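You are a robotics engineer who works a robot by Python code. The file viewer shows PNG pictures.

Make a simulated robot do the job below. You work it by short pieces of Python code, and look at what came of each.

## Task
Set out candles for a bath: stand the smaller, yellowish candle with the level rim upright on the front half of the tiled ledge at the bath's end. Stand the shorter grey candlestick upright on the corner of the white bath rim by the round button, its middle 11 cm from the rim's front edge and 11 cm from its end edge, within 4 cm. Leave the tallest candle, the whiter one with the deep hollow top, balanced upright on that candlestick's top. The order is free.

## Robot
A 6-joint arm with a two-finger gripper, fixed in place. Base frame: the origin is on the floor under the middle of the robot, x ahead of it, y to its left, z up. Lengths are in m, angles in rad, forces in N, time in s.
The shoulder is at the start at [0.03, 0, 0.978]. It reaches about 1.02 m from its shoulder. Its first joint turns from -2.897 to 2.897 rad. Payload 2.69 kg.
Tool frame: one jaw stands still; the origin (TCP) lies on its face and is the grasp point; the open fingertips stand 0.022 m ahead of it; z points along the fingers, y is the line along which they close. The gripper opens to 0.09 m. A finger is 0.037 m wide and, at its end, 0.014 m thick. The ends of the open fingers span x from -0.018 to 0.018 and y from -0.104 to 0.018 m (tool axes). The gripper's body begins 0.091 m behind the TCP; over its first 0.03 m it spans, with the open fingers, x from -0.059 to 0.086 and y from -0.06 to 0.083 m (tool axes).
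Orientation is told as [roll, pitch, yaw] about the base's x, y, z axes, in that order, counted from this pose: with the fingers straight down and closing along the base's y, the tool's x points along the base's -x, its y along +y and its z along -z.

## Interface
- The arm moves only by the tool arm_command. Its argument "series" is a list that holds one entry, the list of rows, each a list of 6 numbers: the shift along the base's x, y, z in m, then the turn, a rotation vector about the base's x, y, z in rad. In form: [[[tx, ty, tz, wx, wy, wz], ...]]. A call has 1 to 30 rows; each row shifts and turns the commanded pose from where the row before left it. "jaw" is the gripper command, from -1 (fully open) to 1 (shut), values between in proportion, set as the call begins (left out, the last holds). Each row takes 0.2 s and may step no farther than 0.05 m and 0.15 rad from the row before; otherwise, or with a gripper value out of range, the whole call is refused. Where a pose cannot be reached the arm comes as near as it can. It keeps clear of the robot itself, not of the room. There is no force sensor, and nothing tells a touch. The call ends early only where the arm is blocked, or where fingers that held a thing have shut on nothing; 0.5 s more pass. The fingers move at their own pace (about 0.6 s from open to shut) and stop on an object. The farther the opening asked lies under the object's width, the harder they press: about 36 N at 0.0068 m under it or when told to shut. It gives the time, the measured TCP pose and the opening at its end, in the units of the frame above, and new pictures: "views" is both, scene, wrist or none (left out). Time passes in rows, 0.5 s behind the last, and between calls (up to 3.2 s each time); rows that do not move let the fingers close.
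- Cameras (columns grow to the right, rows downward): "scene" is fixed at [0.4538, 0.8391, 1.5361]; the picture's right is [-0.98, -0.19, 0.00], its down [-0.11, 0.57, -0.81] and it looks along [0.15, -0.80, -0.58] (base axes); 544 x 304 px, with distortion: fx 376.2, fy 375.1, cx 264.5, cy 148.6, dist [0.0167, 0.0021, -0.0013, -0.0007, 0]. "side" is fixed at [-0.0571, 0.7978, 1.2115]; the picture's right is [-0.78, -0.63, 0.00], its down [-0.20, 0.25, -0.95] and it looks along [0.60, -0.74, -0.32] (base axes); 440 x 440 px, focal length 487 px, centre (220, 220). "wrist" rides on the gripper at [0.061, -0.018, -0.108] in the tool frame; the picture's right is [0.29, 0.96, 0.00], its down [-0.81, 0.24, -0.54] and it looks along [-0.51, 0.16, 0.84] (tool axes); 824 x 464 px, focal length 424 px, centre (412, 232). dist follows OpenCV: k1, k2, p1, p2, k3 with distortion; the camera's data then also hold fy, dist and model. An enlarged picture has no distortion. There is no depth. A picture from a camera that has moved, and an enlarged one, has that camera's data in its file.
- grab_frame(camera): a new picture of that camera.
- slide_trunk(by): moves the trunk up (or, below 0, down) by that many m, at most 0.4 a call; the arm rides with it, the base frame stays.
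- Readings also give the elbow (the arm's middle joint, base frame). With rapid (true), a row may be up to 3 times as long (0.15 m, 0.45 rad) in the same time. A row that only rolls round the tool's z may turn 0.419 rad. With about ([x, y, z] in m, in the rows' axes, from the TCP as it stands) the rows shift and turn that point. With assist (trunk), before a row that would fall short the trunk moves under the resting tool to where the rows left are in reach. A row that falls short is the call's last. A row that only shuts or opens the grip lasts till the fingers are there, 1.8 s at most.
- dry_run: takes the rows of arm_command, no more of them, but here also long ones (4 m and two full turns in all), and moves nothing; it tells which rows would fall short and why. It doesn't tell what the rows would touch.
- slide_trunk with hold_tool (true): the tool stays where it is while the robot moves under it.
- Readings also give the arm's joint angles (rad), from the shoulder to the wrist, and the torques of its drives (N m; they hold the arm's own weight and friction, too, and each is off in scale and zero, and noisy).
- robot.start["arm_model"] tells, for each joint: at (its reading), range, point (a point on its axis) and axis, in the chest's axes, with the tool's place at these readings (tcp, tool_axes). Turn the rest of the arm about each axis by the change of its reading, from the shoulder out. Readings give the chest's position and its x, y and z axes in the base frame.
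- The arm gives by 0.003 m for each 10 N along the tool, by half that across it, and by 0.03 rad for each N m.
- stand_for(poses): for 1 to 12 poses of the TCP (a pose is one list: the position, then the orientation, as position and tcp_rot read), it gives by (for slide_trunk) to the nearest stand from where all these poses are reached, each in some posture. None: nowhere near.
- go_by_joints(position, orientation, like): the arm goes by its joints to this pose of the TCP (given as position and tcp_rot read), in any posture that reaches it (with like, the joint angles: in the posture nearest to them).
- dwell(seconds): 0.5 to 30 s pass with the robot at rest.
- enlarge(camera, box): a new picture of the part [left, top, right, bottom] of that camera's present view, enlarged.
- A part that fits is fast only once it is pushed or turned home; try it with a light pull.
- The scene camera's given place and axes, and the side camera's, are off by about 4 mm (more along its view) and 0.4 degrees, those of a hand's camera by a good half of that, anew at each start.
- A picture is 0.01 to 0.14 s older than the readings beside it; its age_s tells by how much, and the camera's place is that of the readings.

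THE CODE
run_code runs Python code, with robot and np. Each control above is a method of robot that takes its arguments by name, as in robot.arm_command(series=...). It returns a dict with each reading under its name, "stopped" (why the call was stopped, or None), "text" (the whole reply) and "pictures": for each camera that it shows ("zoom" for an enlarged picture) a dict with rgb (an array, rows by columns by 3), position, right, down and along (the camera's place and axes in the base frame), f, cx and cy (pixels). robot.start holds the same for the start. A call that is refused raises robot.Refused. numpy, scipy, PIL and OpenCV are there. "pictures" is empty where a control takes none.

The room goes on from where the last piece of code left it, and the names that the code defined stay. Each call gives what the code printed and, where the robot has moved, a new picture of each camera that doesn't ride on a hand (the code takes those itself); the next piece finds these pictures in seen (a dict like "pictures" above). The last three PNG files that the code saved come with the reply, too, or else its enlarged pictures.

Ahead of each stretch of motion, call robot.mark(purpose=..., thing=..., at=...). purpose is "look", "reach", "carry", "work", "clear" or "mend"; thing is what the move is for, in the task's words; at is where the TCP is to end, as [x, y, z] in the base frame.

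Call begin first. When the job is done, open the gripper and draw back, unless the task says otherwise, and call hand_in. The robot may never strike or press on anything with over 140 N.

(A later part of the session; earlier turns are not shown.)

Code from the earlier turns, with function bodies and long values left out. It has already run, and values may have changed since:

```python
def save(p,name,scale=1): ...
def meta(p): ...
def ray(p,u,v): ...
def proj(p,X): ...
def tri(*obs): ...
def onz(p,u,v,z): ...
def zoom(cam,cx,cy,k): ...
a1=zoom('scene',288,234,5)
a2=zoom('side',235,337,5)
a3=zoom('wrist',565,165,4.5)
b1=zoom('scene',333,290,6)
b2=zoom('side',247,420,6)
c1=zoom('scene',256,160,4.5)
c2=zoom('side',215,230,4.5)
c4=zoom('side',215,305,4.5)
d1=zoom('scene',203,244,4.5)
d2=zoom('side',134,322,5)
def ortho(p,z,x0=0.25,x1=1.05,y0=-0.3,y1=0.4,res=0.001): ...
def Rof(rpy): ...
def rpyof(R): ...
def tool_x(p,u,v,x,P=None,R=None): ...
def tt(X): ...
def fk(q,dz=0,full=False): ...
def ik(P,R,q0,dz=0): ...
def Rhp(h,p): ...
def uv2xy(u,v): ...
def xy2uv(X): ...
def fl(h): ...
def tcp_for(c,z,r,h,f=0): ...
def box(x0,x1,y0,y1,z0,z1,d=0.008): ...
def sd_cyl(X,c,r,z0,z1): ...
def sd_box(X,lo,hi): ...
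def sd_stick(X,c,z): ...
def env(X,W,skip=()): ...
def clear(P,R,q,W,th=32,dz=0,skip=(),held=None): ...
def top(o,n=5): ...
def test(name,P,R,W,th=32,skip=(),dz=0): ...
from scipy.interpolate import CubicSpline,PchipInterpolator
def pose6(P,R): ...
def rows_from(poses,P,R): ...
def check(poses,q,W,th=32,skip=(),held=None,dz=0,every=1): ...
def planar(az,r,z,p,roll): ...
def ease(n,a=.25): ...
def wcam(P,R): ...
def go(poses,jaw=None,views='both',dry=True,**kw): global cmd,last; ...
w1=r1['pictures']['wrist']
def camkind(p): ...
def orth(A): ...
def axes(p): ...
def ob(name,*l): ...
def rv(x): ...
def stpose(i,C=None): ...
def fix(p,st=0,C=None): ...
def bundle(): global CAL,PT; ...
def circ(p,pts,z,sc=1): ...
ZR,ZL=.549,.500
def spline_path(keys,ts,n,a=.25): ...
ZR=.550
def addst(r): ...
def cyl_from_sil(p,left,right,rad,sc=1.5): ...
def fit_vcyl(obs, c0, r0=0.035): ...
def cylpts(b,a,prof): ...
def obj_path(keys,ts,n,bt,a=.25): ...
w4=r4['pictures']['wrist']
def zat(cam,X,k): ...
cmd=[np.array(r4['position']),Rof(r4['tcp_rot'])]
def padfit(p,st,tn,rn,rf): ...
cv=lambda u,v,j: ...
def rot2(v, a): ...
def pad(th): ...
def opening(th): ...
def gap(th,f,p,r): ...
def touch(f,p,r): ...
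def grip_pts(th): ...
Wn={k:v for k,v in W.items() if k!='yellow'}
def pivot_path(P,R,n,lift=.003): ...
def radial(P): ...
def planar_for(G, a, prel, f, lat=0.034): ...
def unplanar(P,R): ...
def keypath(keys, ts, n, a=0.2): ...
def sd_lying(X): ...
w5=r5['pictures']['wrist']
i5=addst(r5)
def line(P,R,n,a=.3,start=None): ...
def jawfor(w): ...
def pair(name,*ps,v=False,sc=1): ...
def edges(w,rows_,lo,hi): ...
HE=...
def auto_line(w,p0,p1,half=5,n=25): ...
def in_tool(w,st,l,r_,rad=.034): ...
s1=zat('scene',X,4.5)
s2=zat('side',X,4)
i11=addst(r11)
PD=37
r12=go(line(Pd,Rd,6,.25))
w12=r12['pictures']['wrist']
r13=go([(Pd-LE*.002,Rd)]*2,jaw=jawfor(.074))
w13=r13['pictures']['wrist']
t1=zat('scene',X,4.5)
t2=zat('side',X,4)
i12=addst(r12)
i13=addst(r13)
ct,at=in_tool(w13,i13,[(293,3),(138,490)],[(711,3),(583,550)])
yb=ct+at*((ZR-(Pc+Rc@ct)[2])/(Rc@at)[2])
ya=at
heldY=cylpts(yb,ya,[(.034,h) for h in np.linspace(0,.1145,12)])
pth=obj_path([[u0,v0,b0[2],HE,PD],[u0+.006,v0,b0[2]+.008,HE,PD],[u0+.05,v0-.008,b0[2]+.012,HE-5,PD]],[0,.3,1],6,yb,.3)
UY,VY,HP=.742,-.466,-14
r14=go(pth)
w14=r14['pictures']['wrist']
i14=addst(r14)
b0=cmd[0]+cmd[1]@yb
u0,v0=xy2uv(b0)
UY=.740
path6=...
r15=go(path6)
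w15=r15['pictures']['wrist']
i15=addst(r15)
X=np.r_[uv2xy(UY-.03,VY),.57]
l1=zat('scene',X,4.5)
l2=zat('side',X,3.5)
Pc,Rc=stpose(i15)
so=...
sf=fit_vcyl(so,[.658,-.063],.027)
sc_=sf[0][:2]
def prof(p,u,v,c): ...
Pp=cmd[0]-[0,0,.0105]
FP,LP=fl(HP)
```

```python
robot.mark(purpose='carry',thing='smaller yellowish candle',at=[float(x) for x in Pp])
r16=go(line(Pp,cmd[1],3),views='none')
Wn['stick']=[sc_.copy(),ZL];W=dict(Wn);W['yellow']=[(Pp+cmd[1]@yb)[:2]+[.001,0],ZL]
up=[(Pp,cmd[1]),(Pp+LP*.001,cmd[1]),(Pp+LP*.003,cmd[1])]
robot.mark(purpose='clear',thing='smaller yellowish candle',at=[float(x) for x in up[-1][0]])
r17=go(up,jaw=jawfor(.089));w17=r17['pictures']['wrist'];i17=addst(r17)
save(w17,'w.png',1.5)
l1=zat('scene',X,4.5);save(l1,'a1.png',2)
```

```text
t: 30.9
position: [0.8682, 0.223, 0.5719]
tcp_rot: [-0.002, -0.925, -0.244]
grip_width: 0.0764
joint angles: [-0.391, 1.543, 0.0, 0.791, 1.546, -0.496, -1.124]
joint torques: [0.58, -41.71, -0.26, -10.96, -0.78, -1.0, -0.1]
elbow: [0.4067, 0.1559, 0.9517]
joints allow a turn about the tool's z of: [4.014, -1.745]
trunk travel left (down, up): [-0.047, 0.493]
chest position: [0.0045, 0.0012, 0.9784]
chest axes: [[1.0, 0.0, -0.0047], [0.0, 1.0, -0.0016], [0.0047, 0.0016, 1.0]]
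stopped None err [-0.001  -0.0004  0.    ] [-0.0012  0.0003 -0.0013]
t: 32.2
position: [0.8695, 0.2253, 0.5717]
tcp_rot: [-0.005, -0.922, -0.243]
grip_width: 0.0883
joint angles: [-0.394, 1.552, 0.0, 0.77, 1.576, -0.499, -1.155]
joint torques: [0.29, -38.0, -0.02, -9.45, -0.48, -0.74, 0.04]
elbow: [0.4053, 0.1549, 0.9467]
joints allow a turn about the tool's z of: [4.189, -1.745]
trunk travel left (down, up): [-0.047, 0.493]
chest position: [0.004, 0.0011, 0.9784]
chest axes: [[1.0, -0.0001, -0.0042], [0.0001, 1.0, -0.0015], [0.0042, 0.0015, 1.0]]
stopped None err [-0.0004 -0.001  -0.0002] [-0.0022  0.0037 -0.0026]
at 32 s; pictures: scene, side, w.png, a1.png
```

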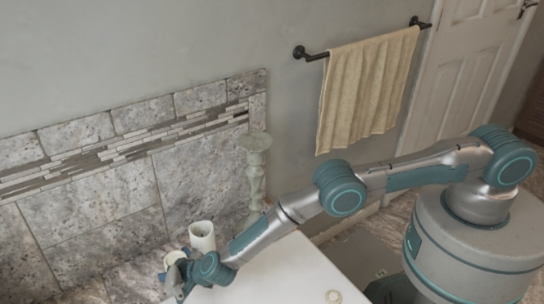

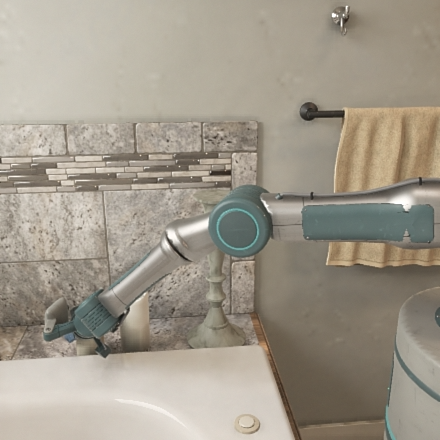

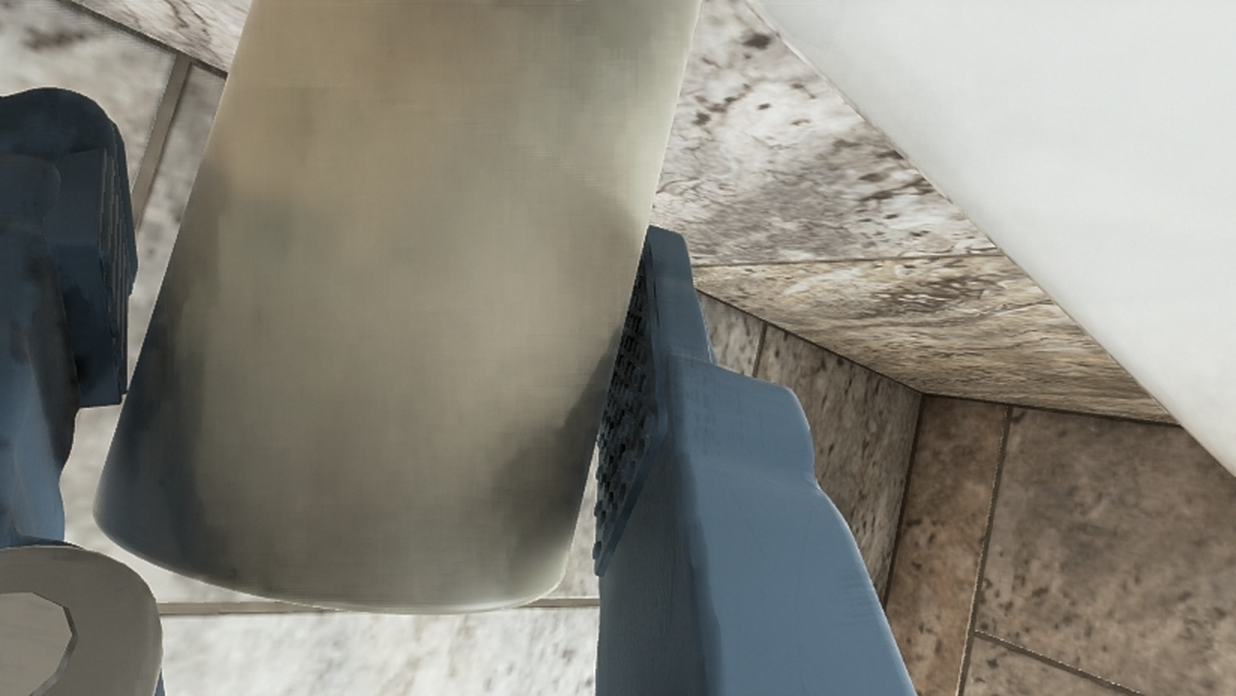

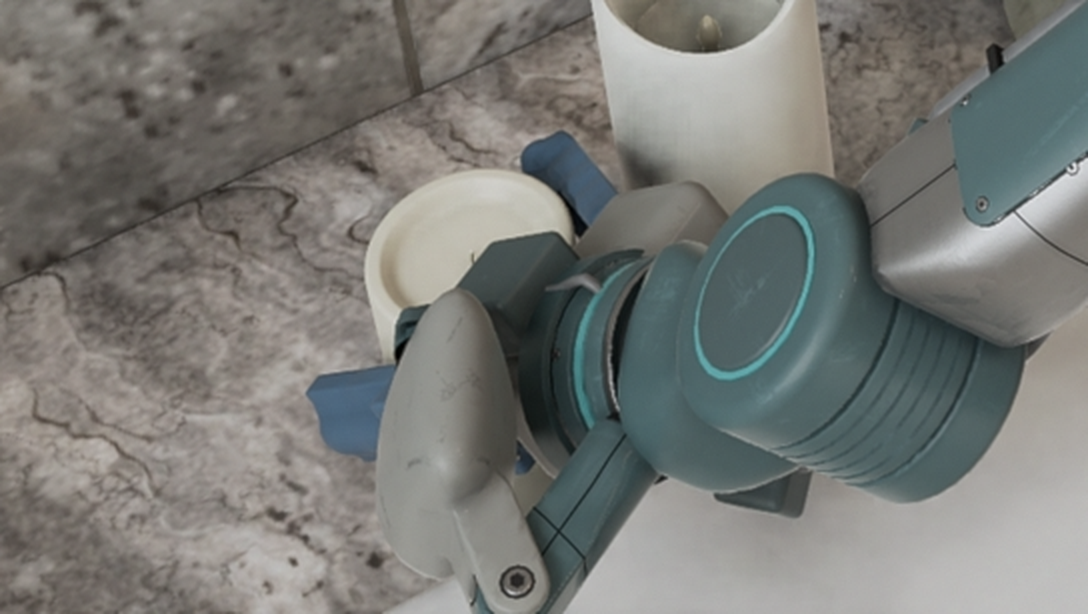

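```python
ct,at=in_tool(w17,i17,[(251,3),(102,480)],[(701,3),(572,540)]);Pc,Rc=stpose(i17);print(ct,Rc@at,Pc+Rc@ct)
W['yellow'][0]=(cmd[0]+cmd[1]@ct)[:2]
def pchip_path(keys,ts,n,a=.2):
    sp=PchipInterpolator(ts,np.array(keys,float));return [(sp(t)[:3],Rhp(*sp(t)[3:5])) for t in ease(n,a)]
HS=-12;FS,LS=fl(HS)
Ps=tcp_for(sc_,.838,.0276+.002,HS,-.010);Pspre=Ps-FS*.075+LS*.012
k0=cmd[0]
path7=pchip_path([[*k0,HP,PD],[*(k0-FP*.012+LP*.001+[0,0,.028]),HP,PD],[*(k0-FP*.05+LP*.018+[0,0,.09]),HP,34],[.70,.185,.765,-13,18],[.61,.075,.828,HS,4],[*Pspre,HS,0]],[0,.1,.26,.58,.85,1],18,.15)
check(path7,r17['joint angles'],W,31.5)
print(robot.dry_run(series=[rows_from(path7+[(Ps,Rhp(HS,0))],*cmd)])['text'],np.linalg.norm(np.array(rows_from(path7,*cmd))[:,:3],axis=1).max())
```

```text
[ 0.     -0.0356 -0.0168] [-8.99882376e-04  1.38317381e-03  1.00002157e+00] [0.84782375 0.19408295 0.58195845]
0 [0.868 0.226 0.576] [-0.39  1.56  0.75  1.6  -0.5  -1.18] 0.0 [('moving-yellow', -0.0), ('fixed-yellow', 0.001), ('moving-white', 0.006)]
1 [0.864 0.228 0.587] [-0.4   1.52  0.81  1.56 -0.5  -1.14] 0.0 [('moving-yellow', 0.0), ('fixed-yellow', 0.002), ('moving-white', 0.006)]
2 [0.856 0.232 0.606] [-0.41  1.45  0.91  1.52 -0.51 -1.08] 0.0 [('fixed-yellow', 0.004), ('moving-yellow', 0.007), ('moving-white', 0.007)]
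3 [0.844 0.245 0.631] [-0.43  1.38  1.    1.47 -0.54 -1.01] 0.0 [('moving-yellow', 0.012), ('fixed-yellow', 0.013), ('moving-white', 0.016)]
4 [0.829 0.255 0.657] [-0.46  1.31  1.1   1.4  -0.57 -0.92] 0.0 [('moving-white', 0.024), ('moving-yellow', 0.027), ('fixed-yellow', 0.029)]
5 [0.811 0.253 0.679] [-0.47  1.23  1.24  1.28 -0.62 -0.79] 0.0 [('moving-white', 0.029), ('fixed-yellow', 0.046), ('moving-yellow', 0.055)]
6 [0.787 0.243 0.701] [-0.48  1.15  1.4   1.14 -0.69 -0.62] 0.0 [('moving-white', 0.041), ('fixed-yellow', 0.068), ('moving-yellow', 0.088)]
7 [0.76  0.228 0.722] [-0.49  1.08  1.56  1.01 -0.78 -0.47] 0.0 [('moving-white', 0.06), ('fixed-yellow', 0.094), ('fixed-white', 0.106)]
8 [0.732 0.209 0.742] [-0.49  1.01  1.71  0.9  -0.89 -0.35] 0.0 [('moving-white', 0.085), ('fixed-white', 0.108), ('fixed-yellow', 0.122)]
9 [0.706 0.19  0.761] [-0.48  0.96  1.84  0.83 -1.   -0.26] 0.0 [('moving-white', 0.112), ('fixed-white', 0.117), ('moving-stick', 0.121)]
10 [0.681 0.17  0.778] [-0.48  0.92  1.96  0.77 -1.1  -0.19] 0.0 [('moving-stick', 0.099), ('fixed-white', 0.133), ('moving-white', 0.141)]
11 [0.655 0.146 0.796] [-0.46  0.88  2.08  0.71 -1.23 -0.12] 0.0 [('moving-stick', 0.077), ('body-stick', 0.136), ('fixed-white', 0.154)]
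12 [0.63  0.119 0.812] [-0.43  0.85  2.19  0.65 -1.35 -0.06] 0.0 [('moving-stick', 0.061), ('body-stick', 0.13), ('fixed-stick', 0.139)]
13 [0.614 0.09  0.824] [-0.38  0.84  2.27  0.59 -1.45 -0.02] 0.0 [('moving-stick', 0.05), ('fixed-stick', 0.108), ('body-stick', 0.126)]
14 [0.608 0.059 0.831] [-0.3   0.84  2.31  0.51 -1.53  0.01] 0.0 [('moving-stick', 0.036), ('fixed-stick', 0.079), ('body-stick', 0.116)]
15 [0.606 0.025 0.836] [-0.21  0.85  2.34  0.42 -1.59  0.02] 0.0 [('moving-stick', 0.031), ('fixed-stick', 0.05), ('body-stick', 0.107)]
16 [0.605 0.    0.838] [-0.14  0.85  2.35  0.35 -1.63  0.02] 0.0 [('fixed-stick', 0.034), ('moving-stick', 0.035), ('body-stick', 0.104)]
17 [ 0.605 -0.01   0.838] [-0.11  0.85  2.36  0.32 -1.64  0.02] 0.0 [('fixed-stick', 0.027), ('moving-stick', 0.037), ('body-stick', 0.102)]
every row is in reach 0.04000334390303051
at 32 s; pictures: scene, side
```

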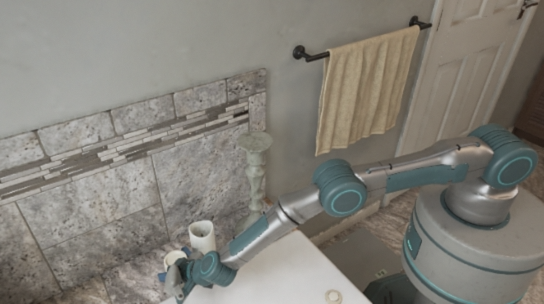

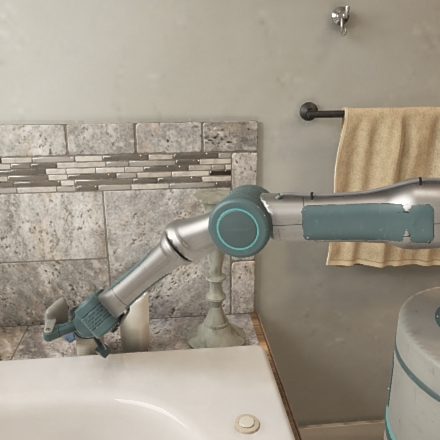

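```python
robot.mark(purpose='reach',thing='shorter grey candlestick',at=[float(x) for x in Ps])
r18=go(path7);w18=r18['pictures']['wrist'];i18=addst(r18)
save(w18,'w.png',1.5)
l1=zat('scene',X,4.5);l2=zat('side',X,3.5)
save(l1,'a1.png',2);save(l2,'a2.png',2)
```

```text
t: 36.9
position: [0.6043, -0.01, 0.8385]
tcp_rot: [0.481, -1.567, -0.694]
grip_width: 0.0883
joint angles: [-0.115, 0.845, 0.0, 2.367, 0.326, -1.637, 0.024]
joint torques: [0.16, -24.27, -0.26, -2.73, 0.29, -1.74, -0.03]
elbow: [0.3583, 0.0385, 1.2181]
joints allow a turn about the tool's z of: [2.967, -2.967]
trunk travel left (down, up): [-0.047, 0.493]
chest position: [0.0031, -0.0004, 0.978]
chest axes: [[1.0, -0.0001, -0.0031], [0.0001, 1.0, -0.0003], [0.0031, 0.0003, 1.0]]
stopped None err [-0.0005  0.0001  0.0005] [ 0.0024  0.0029 -0.0036]
at 37 s; pictures: scene, side, w.png, a1.png, a2.png
```

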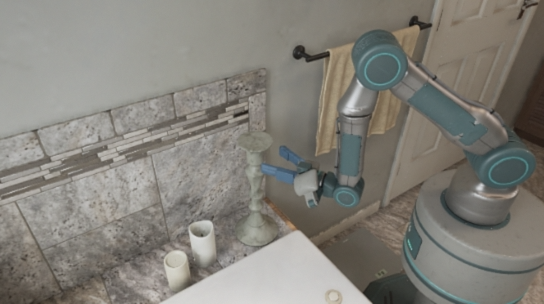

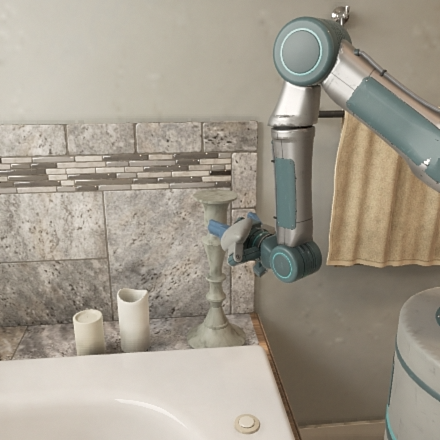

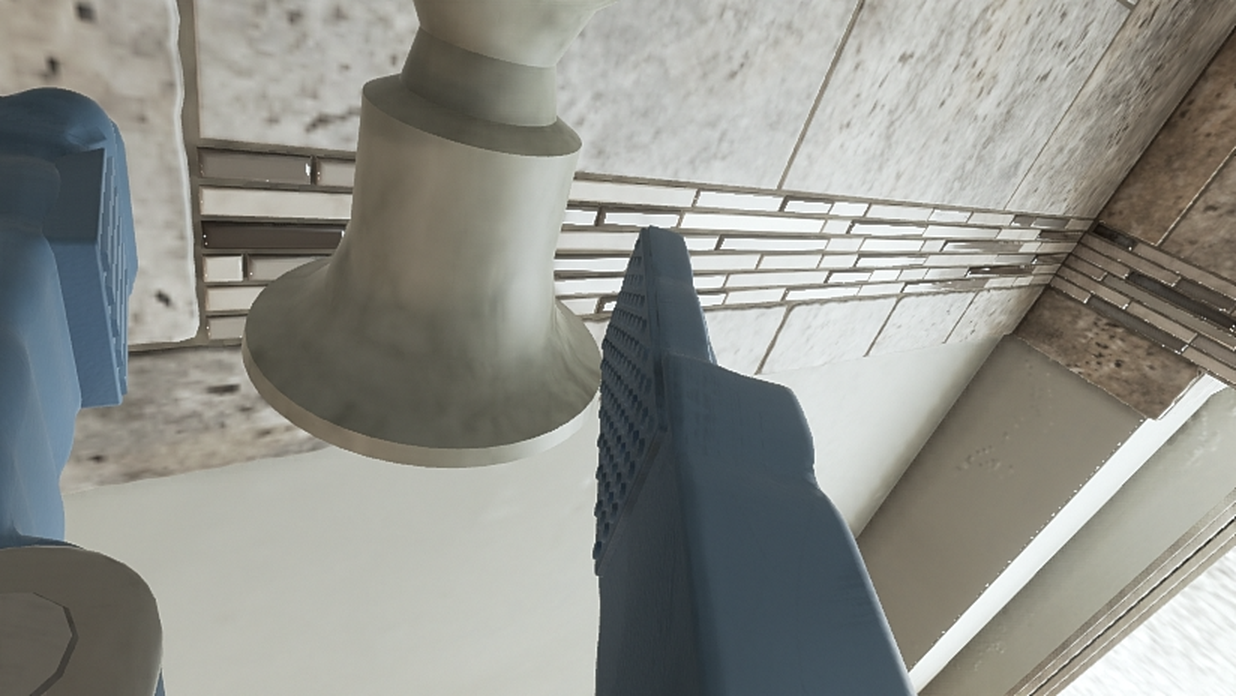

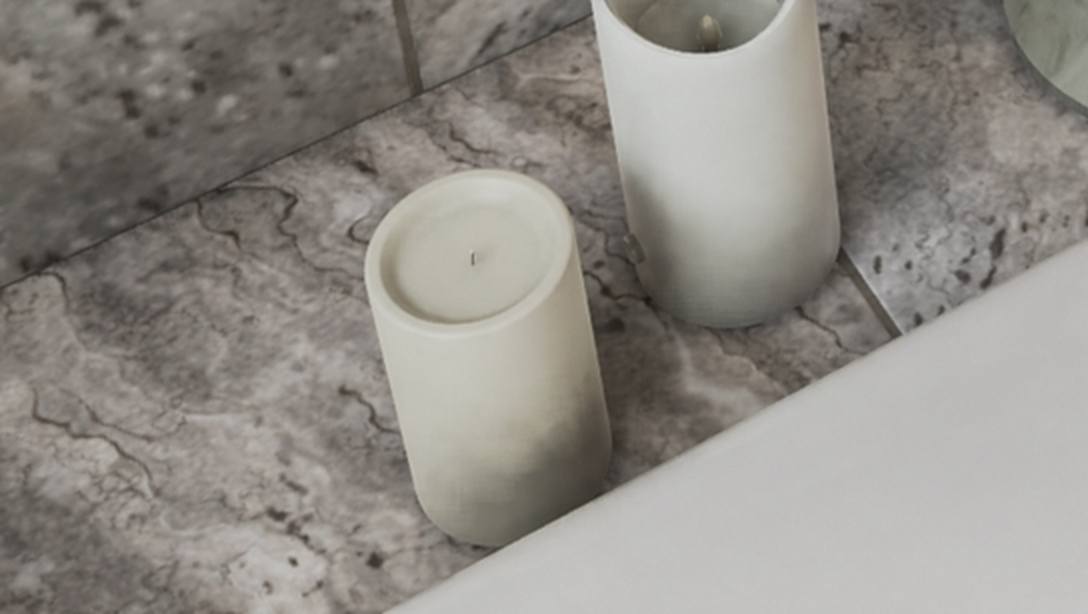

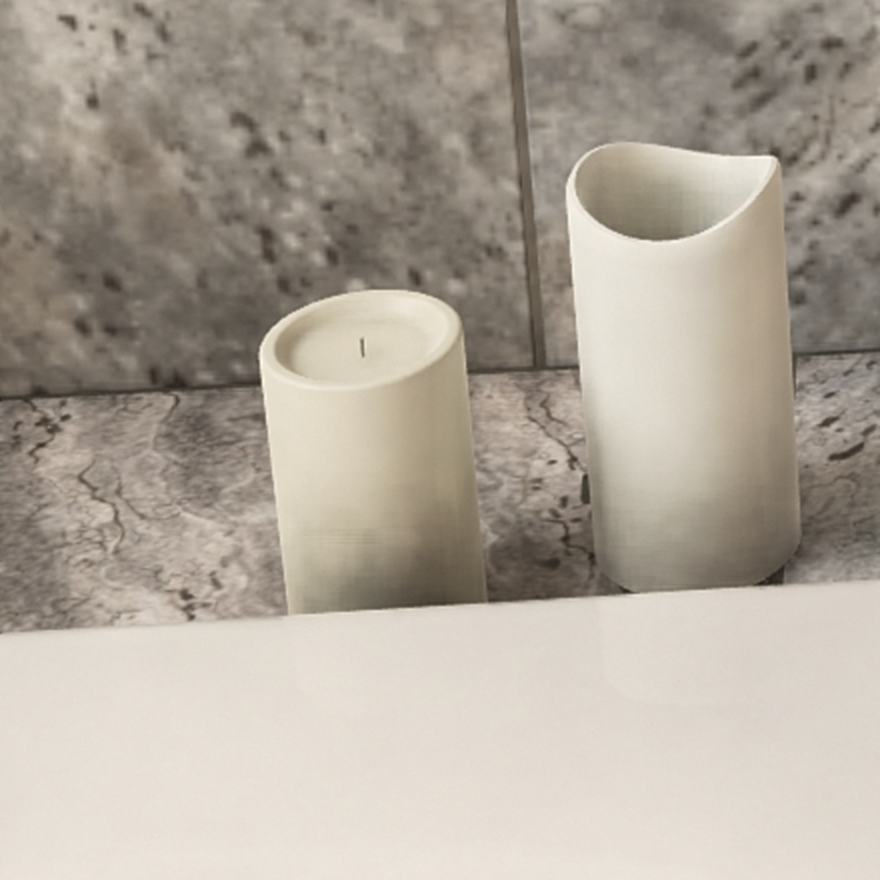

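```python
yw=tri((fix(l1),473/2,266/2),(fix(l2),363/2,358/2));print('yellow wick',yw,xy2uv(yw[0]));W['yellow'][0]=yw[0][:2]
pw=fix(w18,i18)
print(fit_vcyl(so+[(pw,u/1.5,v/1.5) for u,v in((362,100),(355,165),(580,152),(565,215))],sc_,.0276))
print('plate',circ(pw,[(243,355),(262,397),(320,438),(400,463),(470,467),(540,452),(585,420)],.8955,1.5))
print('cup bottom',circ(pw,[(363,92),(385,112),(440,139),(500,153),(550,156),(581,146)],.8209,1.5))
print('front top-edge',[xy2uv(onz(fix(p),u/2,v/2,ZR-.005)).round(3) for p,u,v in((a1,692,298),(b1,1025,612),(a2,745,580),(b2,879,458))])
print('front foot',[xy2uv(onz(fix(a3),u,v,ZL+.003)).round(3) for u,v in((222,38),(295,2))])
print('end top-edge',[xy2uv(onz(fix(p),u/2,v/2,ZR-.003)).round(3) for p,u,v in((a1,465,360),(d1,585,612),(a2,600,526),(d2,0,772))],[xy2uv(onz(fix(w5,i5),u/1.5,v/1.5,ZR-.008)).round(3) for u,v in((243,0),(190,215),(112,550))])
print('end foot',[xy2uv(onz(fix(a3),u,v,ZL+.003)).round(3) for u,v in((190,118),(333,460))])
for f in(-.012,-.008,0):print(f,touch(f,0,.0276))
for (us,vs) in((.42,-.298),(.42,-.29)):
  W3=dict(W);W3['stick']=[uv2xy(us,vs),ZR]
  for h in(50,55,60):
    test(f'splace {h}',tcp_for(W3['stick'][0],.888,.026,h,-.01),Rhp(h,0),W3,skip=('stick',))
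    test(f'wpick {h}',tcp_for(W['white'][0],ZL+.10,.039,h,-.008),Rhp(h,3),W3,skip=('white',))
    test(f'wplace {h}',tcp_for(W3['stick'][0],ZR+.396+.10,.036,h,-.008),Rhp(h,3),W3,skip=('white',))
```

```text
yellow wick (array([0.8475, 0.1949, 0.6073]), [0.0002, 0.0002]) [ 0.73708811 -0.46145789]
(array([ 0.66  , -0.0652,  0.0279]), array([-0.0003, -0.0006, -0.0002, -0.0004,  0.0003, -0.0002, -0.0003,
       -0.0005,  0.0001,  0.001 ,  0.0005,  0.0009, -0.0004,  0.0001]))
plate (array([ 0.6587, -0.0653,  0.0534]), np.float64(0.0002))
cup bottom (array([ 0.6553, -0.064 ,  0.0269]), np.float64(0.0008))
front top-edge [array([ 0.318, -0.38 ]), array([ 0.316, -0.059]), array([ 0.316, -0.377]), array([ 0.316, -0.189])]
front foot [array([ 0.309, -0.387]), array([ 0.309, -0.356])]
end top-edge [array([ 0.4  , -0.399]), array([ 0.67, -0.4 ]), array([ 0.347, -0.4  ]), array([ 0.728, -0.4  ])] [array([ 0.506, -0.404]), array([ 0.578, -0.404]), array([ 0.747, -0.403])]
end foot [array([ 0.335, -0.41 ]), array([ 0.521, -0.411])]
-0.012 (11.9, np.float64(0.0603))
-0.008 (11.3, np.float64(0.0593))
0 (10.1, np.float64(0.0575))
splace 50 [0.494 0.111 0.888] [ 0.23  0.7   0.    2.47 -1.1  -1.58 -0.02] 0.0 [('fore-towel', 0.193), ('wrist-towel', 0.198), ('body-towel', 0.204), ('cam-towel', 0.235), ('moving-towel', 0.248)]
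wpick 50 [0.776 0.122 0.6  ] [ 0.1   1.58  0.    1.14 -1.04 -1.29  0.37] 0.0 [('bulge-stick', -0.0), ('cam-ledge', 0.016), ('body-rim', 0.022), ('cam2-ledge', 0.027), ('wrist-rim', 0.033)]
wplace 50 [0.485 0.116 1.046] [ 0.22  0.16  0.    2.5  -1.16 -1.31  0.44] 0.0 [('cam2-stick', 0.05), ('cam-stick', 0.059), ('body-stick', 0.072), ('fixed-stick', 0.08), ('moving-stick', 0.08)]
splace 55 [0.492 0.109 0.888] [ 0.26  0.7   0.    2.42 -1.22 -1.57  0.01] 0.0 [('wrist-towel', 0.178), ('fore-towel', 0.178), ('body-towel', 0.194), ('cam-towel', 0.225), ('moving-towel', 0.245)]
wpick 55 [0.773 0.12  0.6  ] [ 0.12  1.6   0.    1.06 -1.15 -1.3   0.44] 0.0 [('bulge-stick', 0.013), ('cam-ledge', 0.016), ('cam2-ledge', 0.027), ('body-rim', 0.029), ('bulge-rim', 0.037)]
wplace 55 [0.483 0.113 1.046] [ 0.25  0.19  0.    2.46 -1.27 -1.36  0.47] 0.0 [('cam2-stick', 0.05), ('cam-stick', 0.059), ('body-stick', 0.072), ('fixed-stick', 0.08), ('moving-stick', 0.08)]
splace 60 [0.49  0.108 0.888] [ 0.28  0.71  0.    2.37 -1.33 -1.56  0.06] 0.0 [('wrist-towel', 0.158), ('fore-towel', 0.158), ('body-towel', 0.184), ('cam-towel', 0.216), ('cam2-towel', 0.24)]
wpick 60 [0.771 0.118 0.6  ] [ 0.14  1.63  0.    0.97 -1.26 -1.33  0.52] 0.0 [('cam-ledge', 0.016), ('bulge-stick', 0.021), ('cam2-ledge', 0.027), ('body-rim', 0.037), ('bulge-rim', 0.037)]
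wplace 60 [0.481 0.111 1.046] [ 0.28  0.22  0.    2.41 -1.38 -1.4   0.5 ] 0.0 [('cam2-stick', 0.05), ('cam-stick', 0.059), ('body-stick', 0.072), ('fixed-stick', 0.08), ('moving-stick', 0.08)]
splace 50 [0.489 0.116 0.888] [ 0.21  0.7   0.    2.49 -1.08 -1.59 -0.04] 0.0 [('fore-towel', 0.198), ('wrist-towel', 0.206), ('body-towel', 0.212), ('cam-towel', 0.243), ('cam-rim', 0.248)]
wpick 50 [0.776 0.122 0.6  ] [ 0.1   1.58  0.    1.14 -1.04 -1.29  0.37] 0.0 [('bulge-stick', 0.005), ('cam-ledge', 0.016), ('body-rim', 0.022), ('cam2-ledge', 0.027), ('wrist-rim', 0.033)]
wplace 50 [0.48  0.121 1.046] [ 0.2   0.14  0.    2.52 -1.14 -1.3   0.43] 0.0 [('cam2-stick', 0.05), ('cam-stick', 0.059), ('body-stick', 0.072), ('fixed-stick', 0.08), ('moving-stick', 0.08)]
splace 55 [0.486 0.115 0.888] [ 0.24  0.7   0.    2.44 -1.2  -1.57 -0.  ] 0.0 [('wrist-towel', 0.186), ('fore-towel', 0.186), ('body-towel', 0.201), ('cam-towel', 0.233), ('cam-rim', 0.248)]
wpick 55 [0.773 0.12  0.6  ] [ 0.12  1.6   0.    1.06 -1.15 -1.3   0.44] 0.0 [('cam-ledge', 0.016), ('bulge-stick', 0.019), ('cam2-ledge', 0.027), ('body-rim', 0.029), ('bulge-rim', 0.037)]
wplace 55 [0.477 0.119 1.046] [ 0.24  0.18  0.    2.48 -1.26 -1.35  0.47] 0.0 [('cam2-stick', 0.05), ('cam-stick', 0.059), ('body-stick', 0.072), ('fixed-stick', 0.08), ('moving-stick', 0.08)]
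splace 60 [0.485 0.114 0.888] [ 0.27  0.71  0.    2.39 -1.32 -1.56  0.04] 0.0 [('wrist-towel', 0.166), ('fore-towel', 0.166), ('body-towel', 0.191), ('cam-towel', 0.223), ('cam2-towel', 0.247)]
wpick 60 [0.771 0.118 0.6  ] [ 0.14  1.63  0.    0.97 -1.26 -1.33  0.52] 0.0 [('cam-ledge', 0.016), ('bulge-stick', 0.026), ('cam2-ledge', 0.027), ('body-rim', 0.037), ('bulge-rim', 0.037)]
wplace 60 [0.475 0.117 1.046] [ 0.27  0.21  0.    2.43 -1.37 -1.4   0.5 ] 0.0 [('cam2-stick', 0.05), ('cam-stick', 0.059), ('body-stick', 0.072), ('fixed-stick', 0.08), ('moving-stick', 0.08)]
at 37 s; pictures: none, as the robot has not moved
```

```python
sc_=np.array([.6587,-.0648]);W['stick'][0]=sc_
Ps=tcp_for(sc_,.8375,.0276+.002,HS,-.010);RS=Rhp(HS,0)
robot.mark(purpose='reach',thing='shorter grey candlestick',at=[float(x) for x in Ps])
r19=go(line(Ps,RS,6));w19=r19['pictures']['wrist'];i19=addst(r19)
save(w19,'w.png',1.5)
XS=np.r_[sc_,.84]-FS*.03
u1=zat('scene',XS,4.5);save(u1,'a1.png',2)
# bracket on the hand, for later clearance
for (pa,pb,st) in(((s1,1007,487),(s2,683,622),i11),((t1,901,342),(t2,540,321),i13)):
    Xb=tri((fix(pa[0]),pa[1]/2,pa[2]/2),(fix(pb[0]),pb[1]/2,pb[2]/2));P_,R_=stpose(st);print('bracket screw',R_.T@(Xb[0]-P_),Xb[1])
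```

```text
t: 38.5
position: [0.6748, -0.0376, 0.838]
tcp_rot: [0.534, -1.567, -0.745]
grip_width: 0.0883
joint angles: [-0.028, 0.869, 0.0, 2.178, 0.241, -1.48, -0.019]
joint torques: [1.69, -27.14, -0.27, -3.88, 0.57, -1.68, -0.01]
elbow: [0.3647, 0.0109, 1.2091]
joints allow a turn about the tool's z of: [2.967, -2.967]
trunk travel left (down, up): [-0.047, 0.493]
chest position: [0.0033, -0.0005, 0.978]
chest axes: [[1.0, 0.0001, -0.0033], [-0.0001, 1.0, -0.0002], [0.0033, 0.0002, 1.0]]
stopped None err [0.0002 0.0003 0.0005] [ 0.0026  0.0028 -0.0016]
bracket screw [-0.01078429  0.09109942 -0.17531025] [0.0001, 0.0001]
bracket screw [-0.00868617  0.09079718 -0.17398495] [0.0, 0.0]
at 38 s; pictures: scene, side, w.png, a1.png
```

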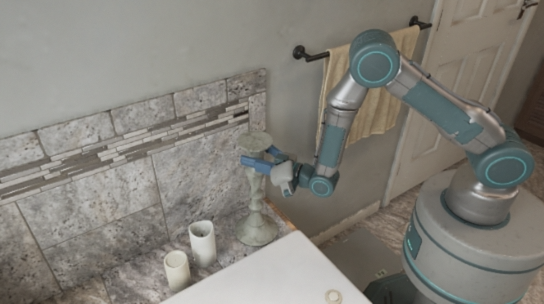

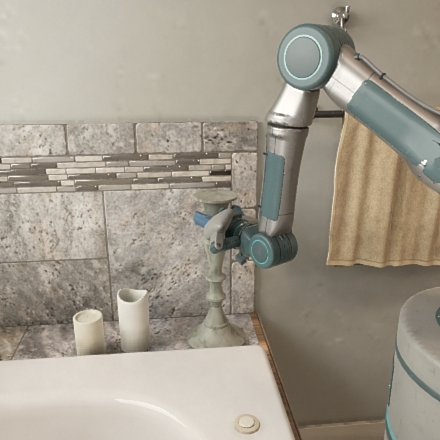

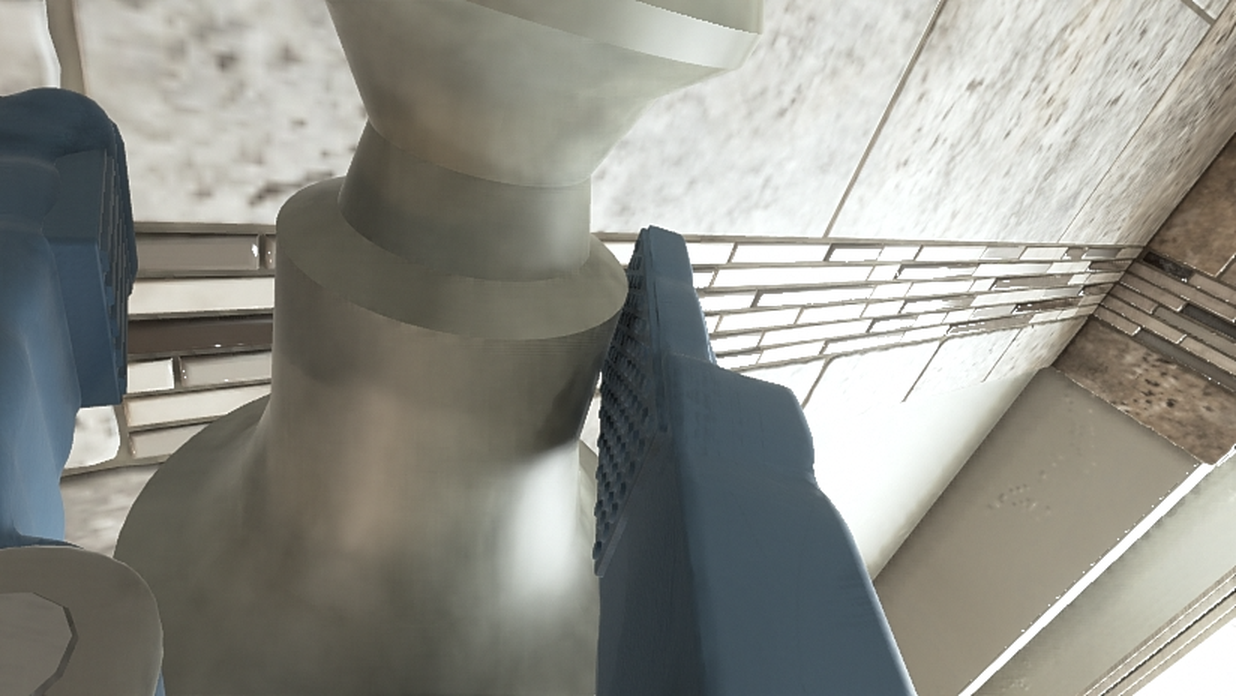

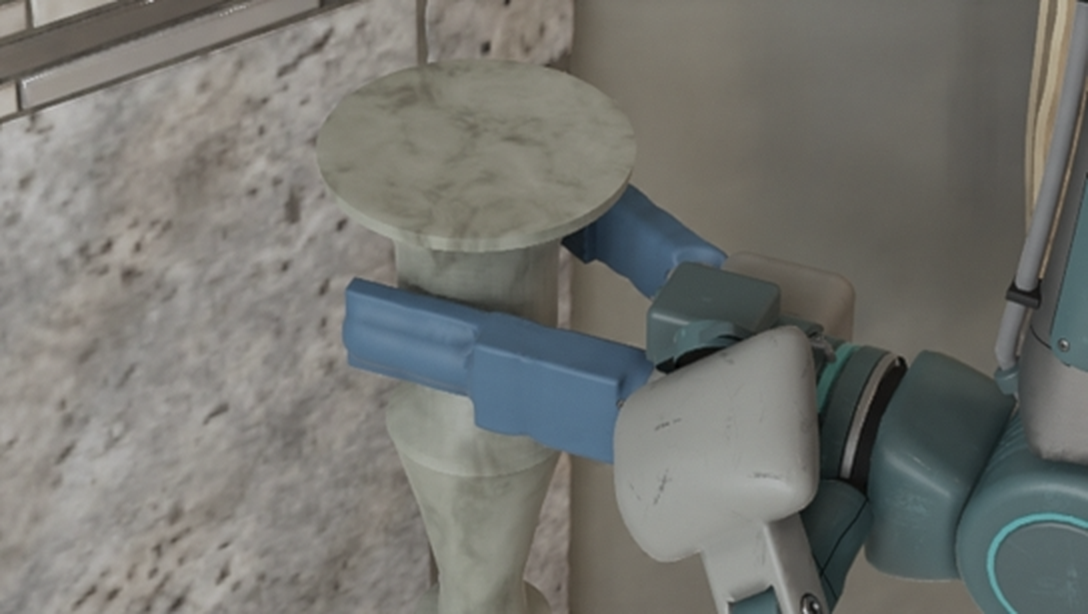

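```python
Pc,Rc=stpose(i19)
for z in(.820,.821,.822,.823):
    cc=circ(fix(w19,i19),[(277,222),(297,263),(370,313),(450,335),(540,339),(600,324),(628,288),(310,185)],z,1.5);print(z,cc,(Rc.T@(np.r_[cc[0][:2],z]-Pc)).round(4))
r20=go([(Ps,RS),(Ps,RS),(Ps-LS*.001,RS)],jaw=jawfor(.050));w20=r20['pictures']['wrist'];i20=addst(r20)
save(w20,'w.png',1.5)
u2=zat('side',np.r_[sc_,.70],2.2);save(u2,'a1.png',2)
```

```text
0.82 (array([ 0.6549, -0.0637,  0.0263]), np.float64(0.0004)) [ 0.018  -0.0297 -0.0139]
0.821 (array([ 0.6569, -0.0644,  0.0269]), np.float64(0.0005)) [ 0.017  -0.03   -0.0118]
0.822 (array([ 0.6589, -0.0651,  0.0275]), np.float64(0.0005)) [ 0.016  -0.0303 -0.0097]
0.823 (array([ 0.6609, -0.0658,  0.0281]), np.float64(0.0005)) [ 0.015  -0.0305 -0.0076]
t: 39.6
position: [0.6763, -0.0388, 0.8372]
tcp_rot: [-0.235, -1.567, 0.025]
grip_width: 0.0653
joint angles: [-0.028, 0.871, 0.0, 2.178, 0.239, -1.48, -0.023]
joint torques: [1.73, -26.47, -0.28, -3.88, 0.62, -1.54, 0.04]
elbow: [0.3621, 0.0074, 1.2115]
joints allow a turn about the tool's z of: [2.967, -2.967]
trunk travel left (down, up): [-0.047, 0.493]
chest position: [0.0033, -0.0004, 0.9781]
chest axes: [[1.0, 0.0, -0.0032], [0.0, 1.0, -0.0003], [0.0032, 0.0003, 1.0]]
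stopped None err [ 0.0019  0.0001 -0.0003] [-0.0001  0.0038 -0.0006]
at 40 s; pictures: scene, side, w.png, a1.png
```

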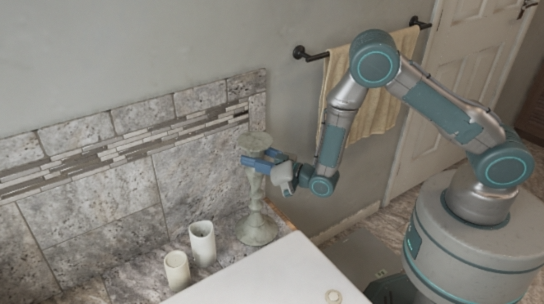

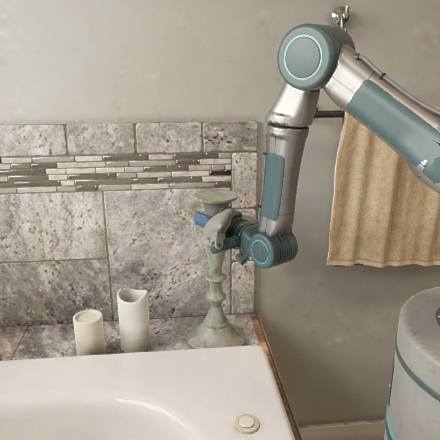

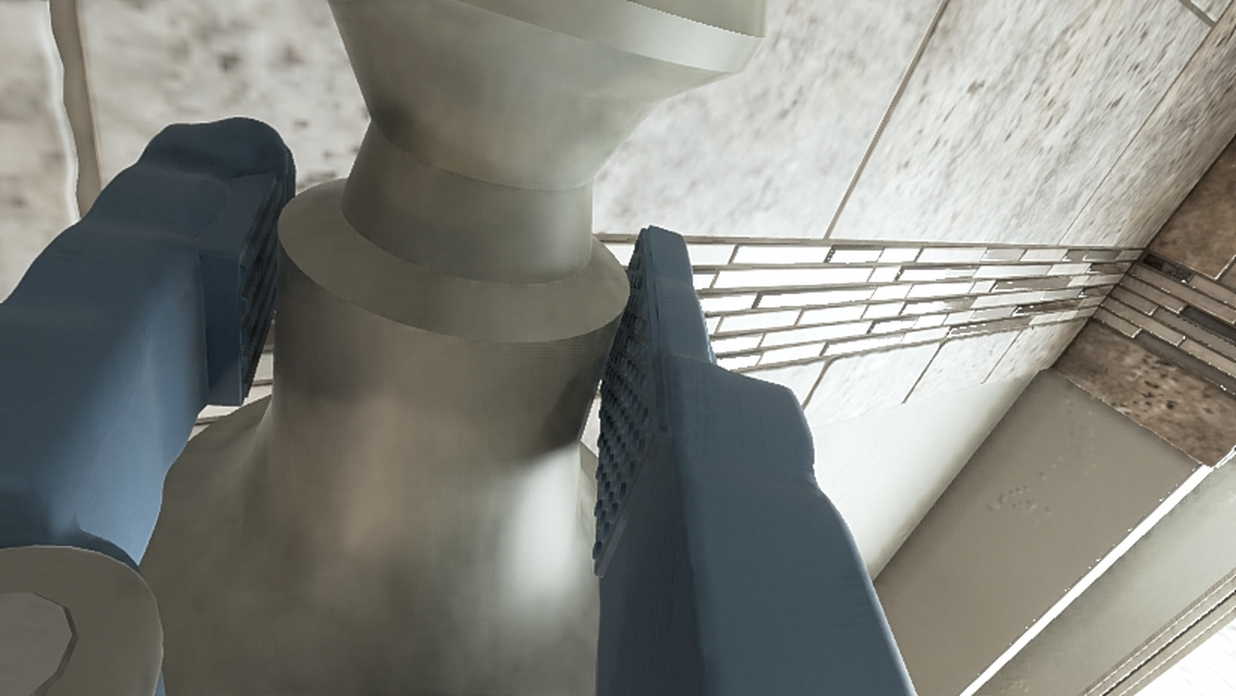

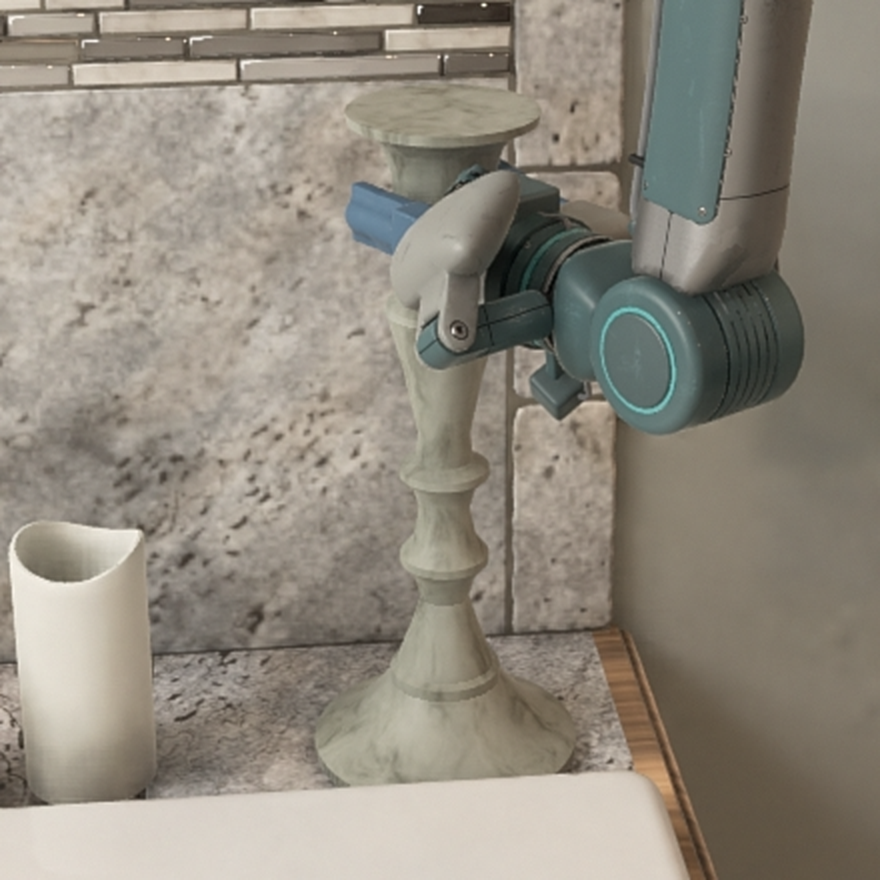

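```python
US,VS=.417,-.288;tS=uv2xy(US,VS);HT=55
Pc,Rc=stpose(i20);sb=RS.T@(np.r_[sc_,ZL]-cmd[0]);print(sb)
robot.mark(purpose='carry',thing='shorter grey candlestick',at=[float(x) for x in np.r_[tS,ZR]-Rhp(HT,0)@sb])
r21=go(line(cmd[0]+[0,0,.014],RS,3));w21=r21['pictures']['wrist'];i21=addst(r21)
pair('w.png',w20,w21,v=True,sc=1.5)
u3=zat('side',np.r_[sc_,.70],2.2);pair('a1.png',u2,u3,sc=2)
u4=zat('scene',np.r_[sc_,.70],2.2);save(u4,'a2.png',2)
```

```text
[ 0.3375 -0.0286 -0.01  ]
t: 40.7
position: [0.6739, -0.0391, 0.8516]
tcp_rot: [1.259, -1.562, -1.466]
grip_width: 0.0653
joint angles: [-0.026, 0.831, 0.0, 2.196, 0.237, -1.461, -0.017]
joint torques: [0.11, -31.4, -0.39, -7.11, -0.01, -3.93, -0.24]
elbow: [0.3562, 0.0073, 1.2255]
joints allow a turn about the tool's z of: [2.967, -2.967]
trunk travel left (down, up): [-0.047, 0.493]
chest position: [0.0046, 0.0003, 0.9771]
chest axes: [[1.0, 0.0, -0.0039], [0.0, 1.0, 0.0], [0.0039, 0.0, 1.0]]
stopped None err [-0.0005 -0.0002  0.0001] [0.0087 0.0009 0.0024]
at 41 s; pictures: scene, side, w.png, a1.png, a2.png
```

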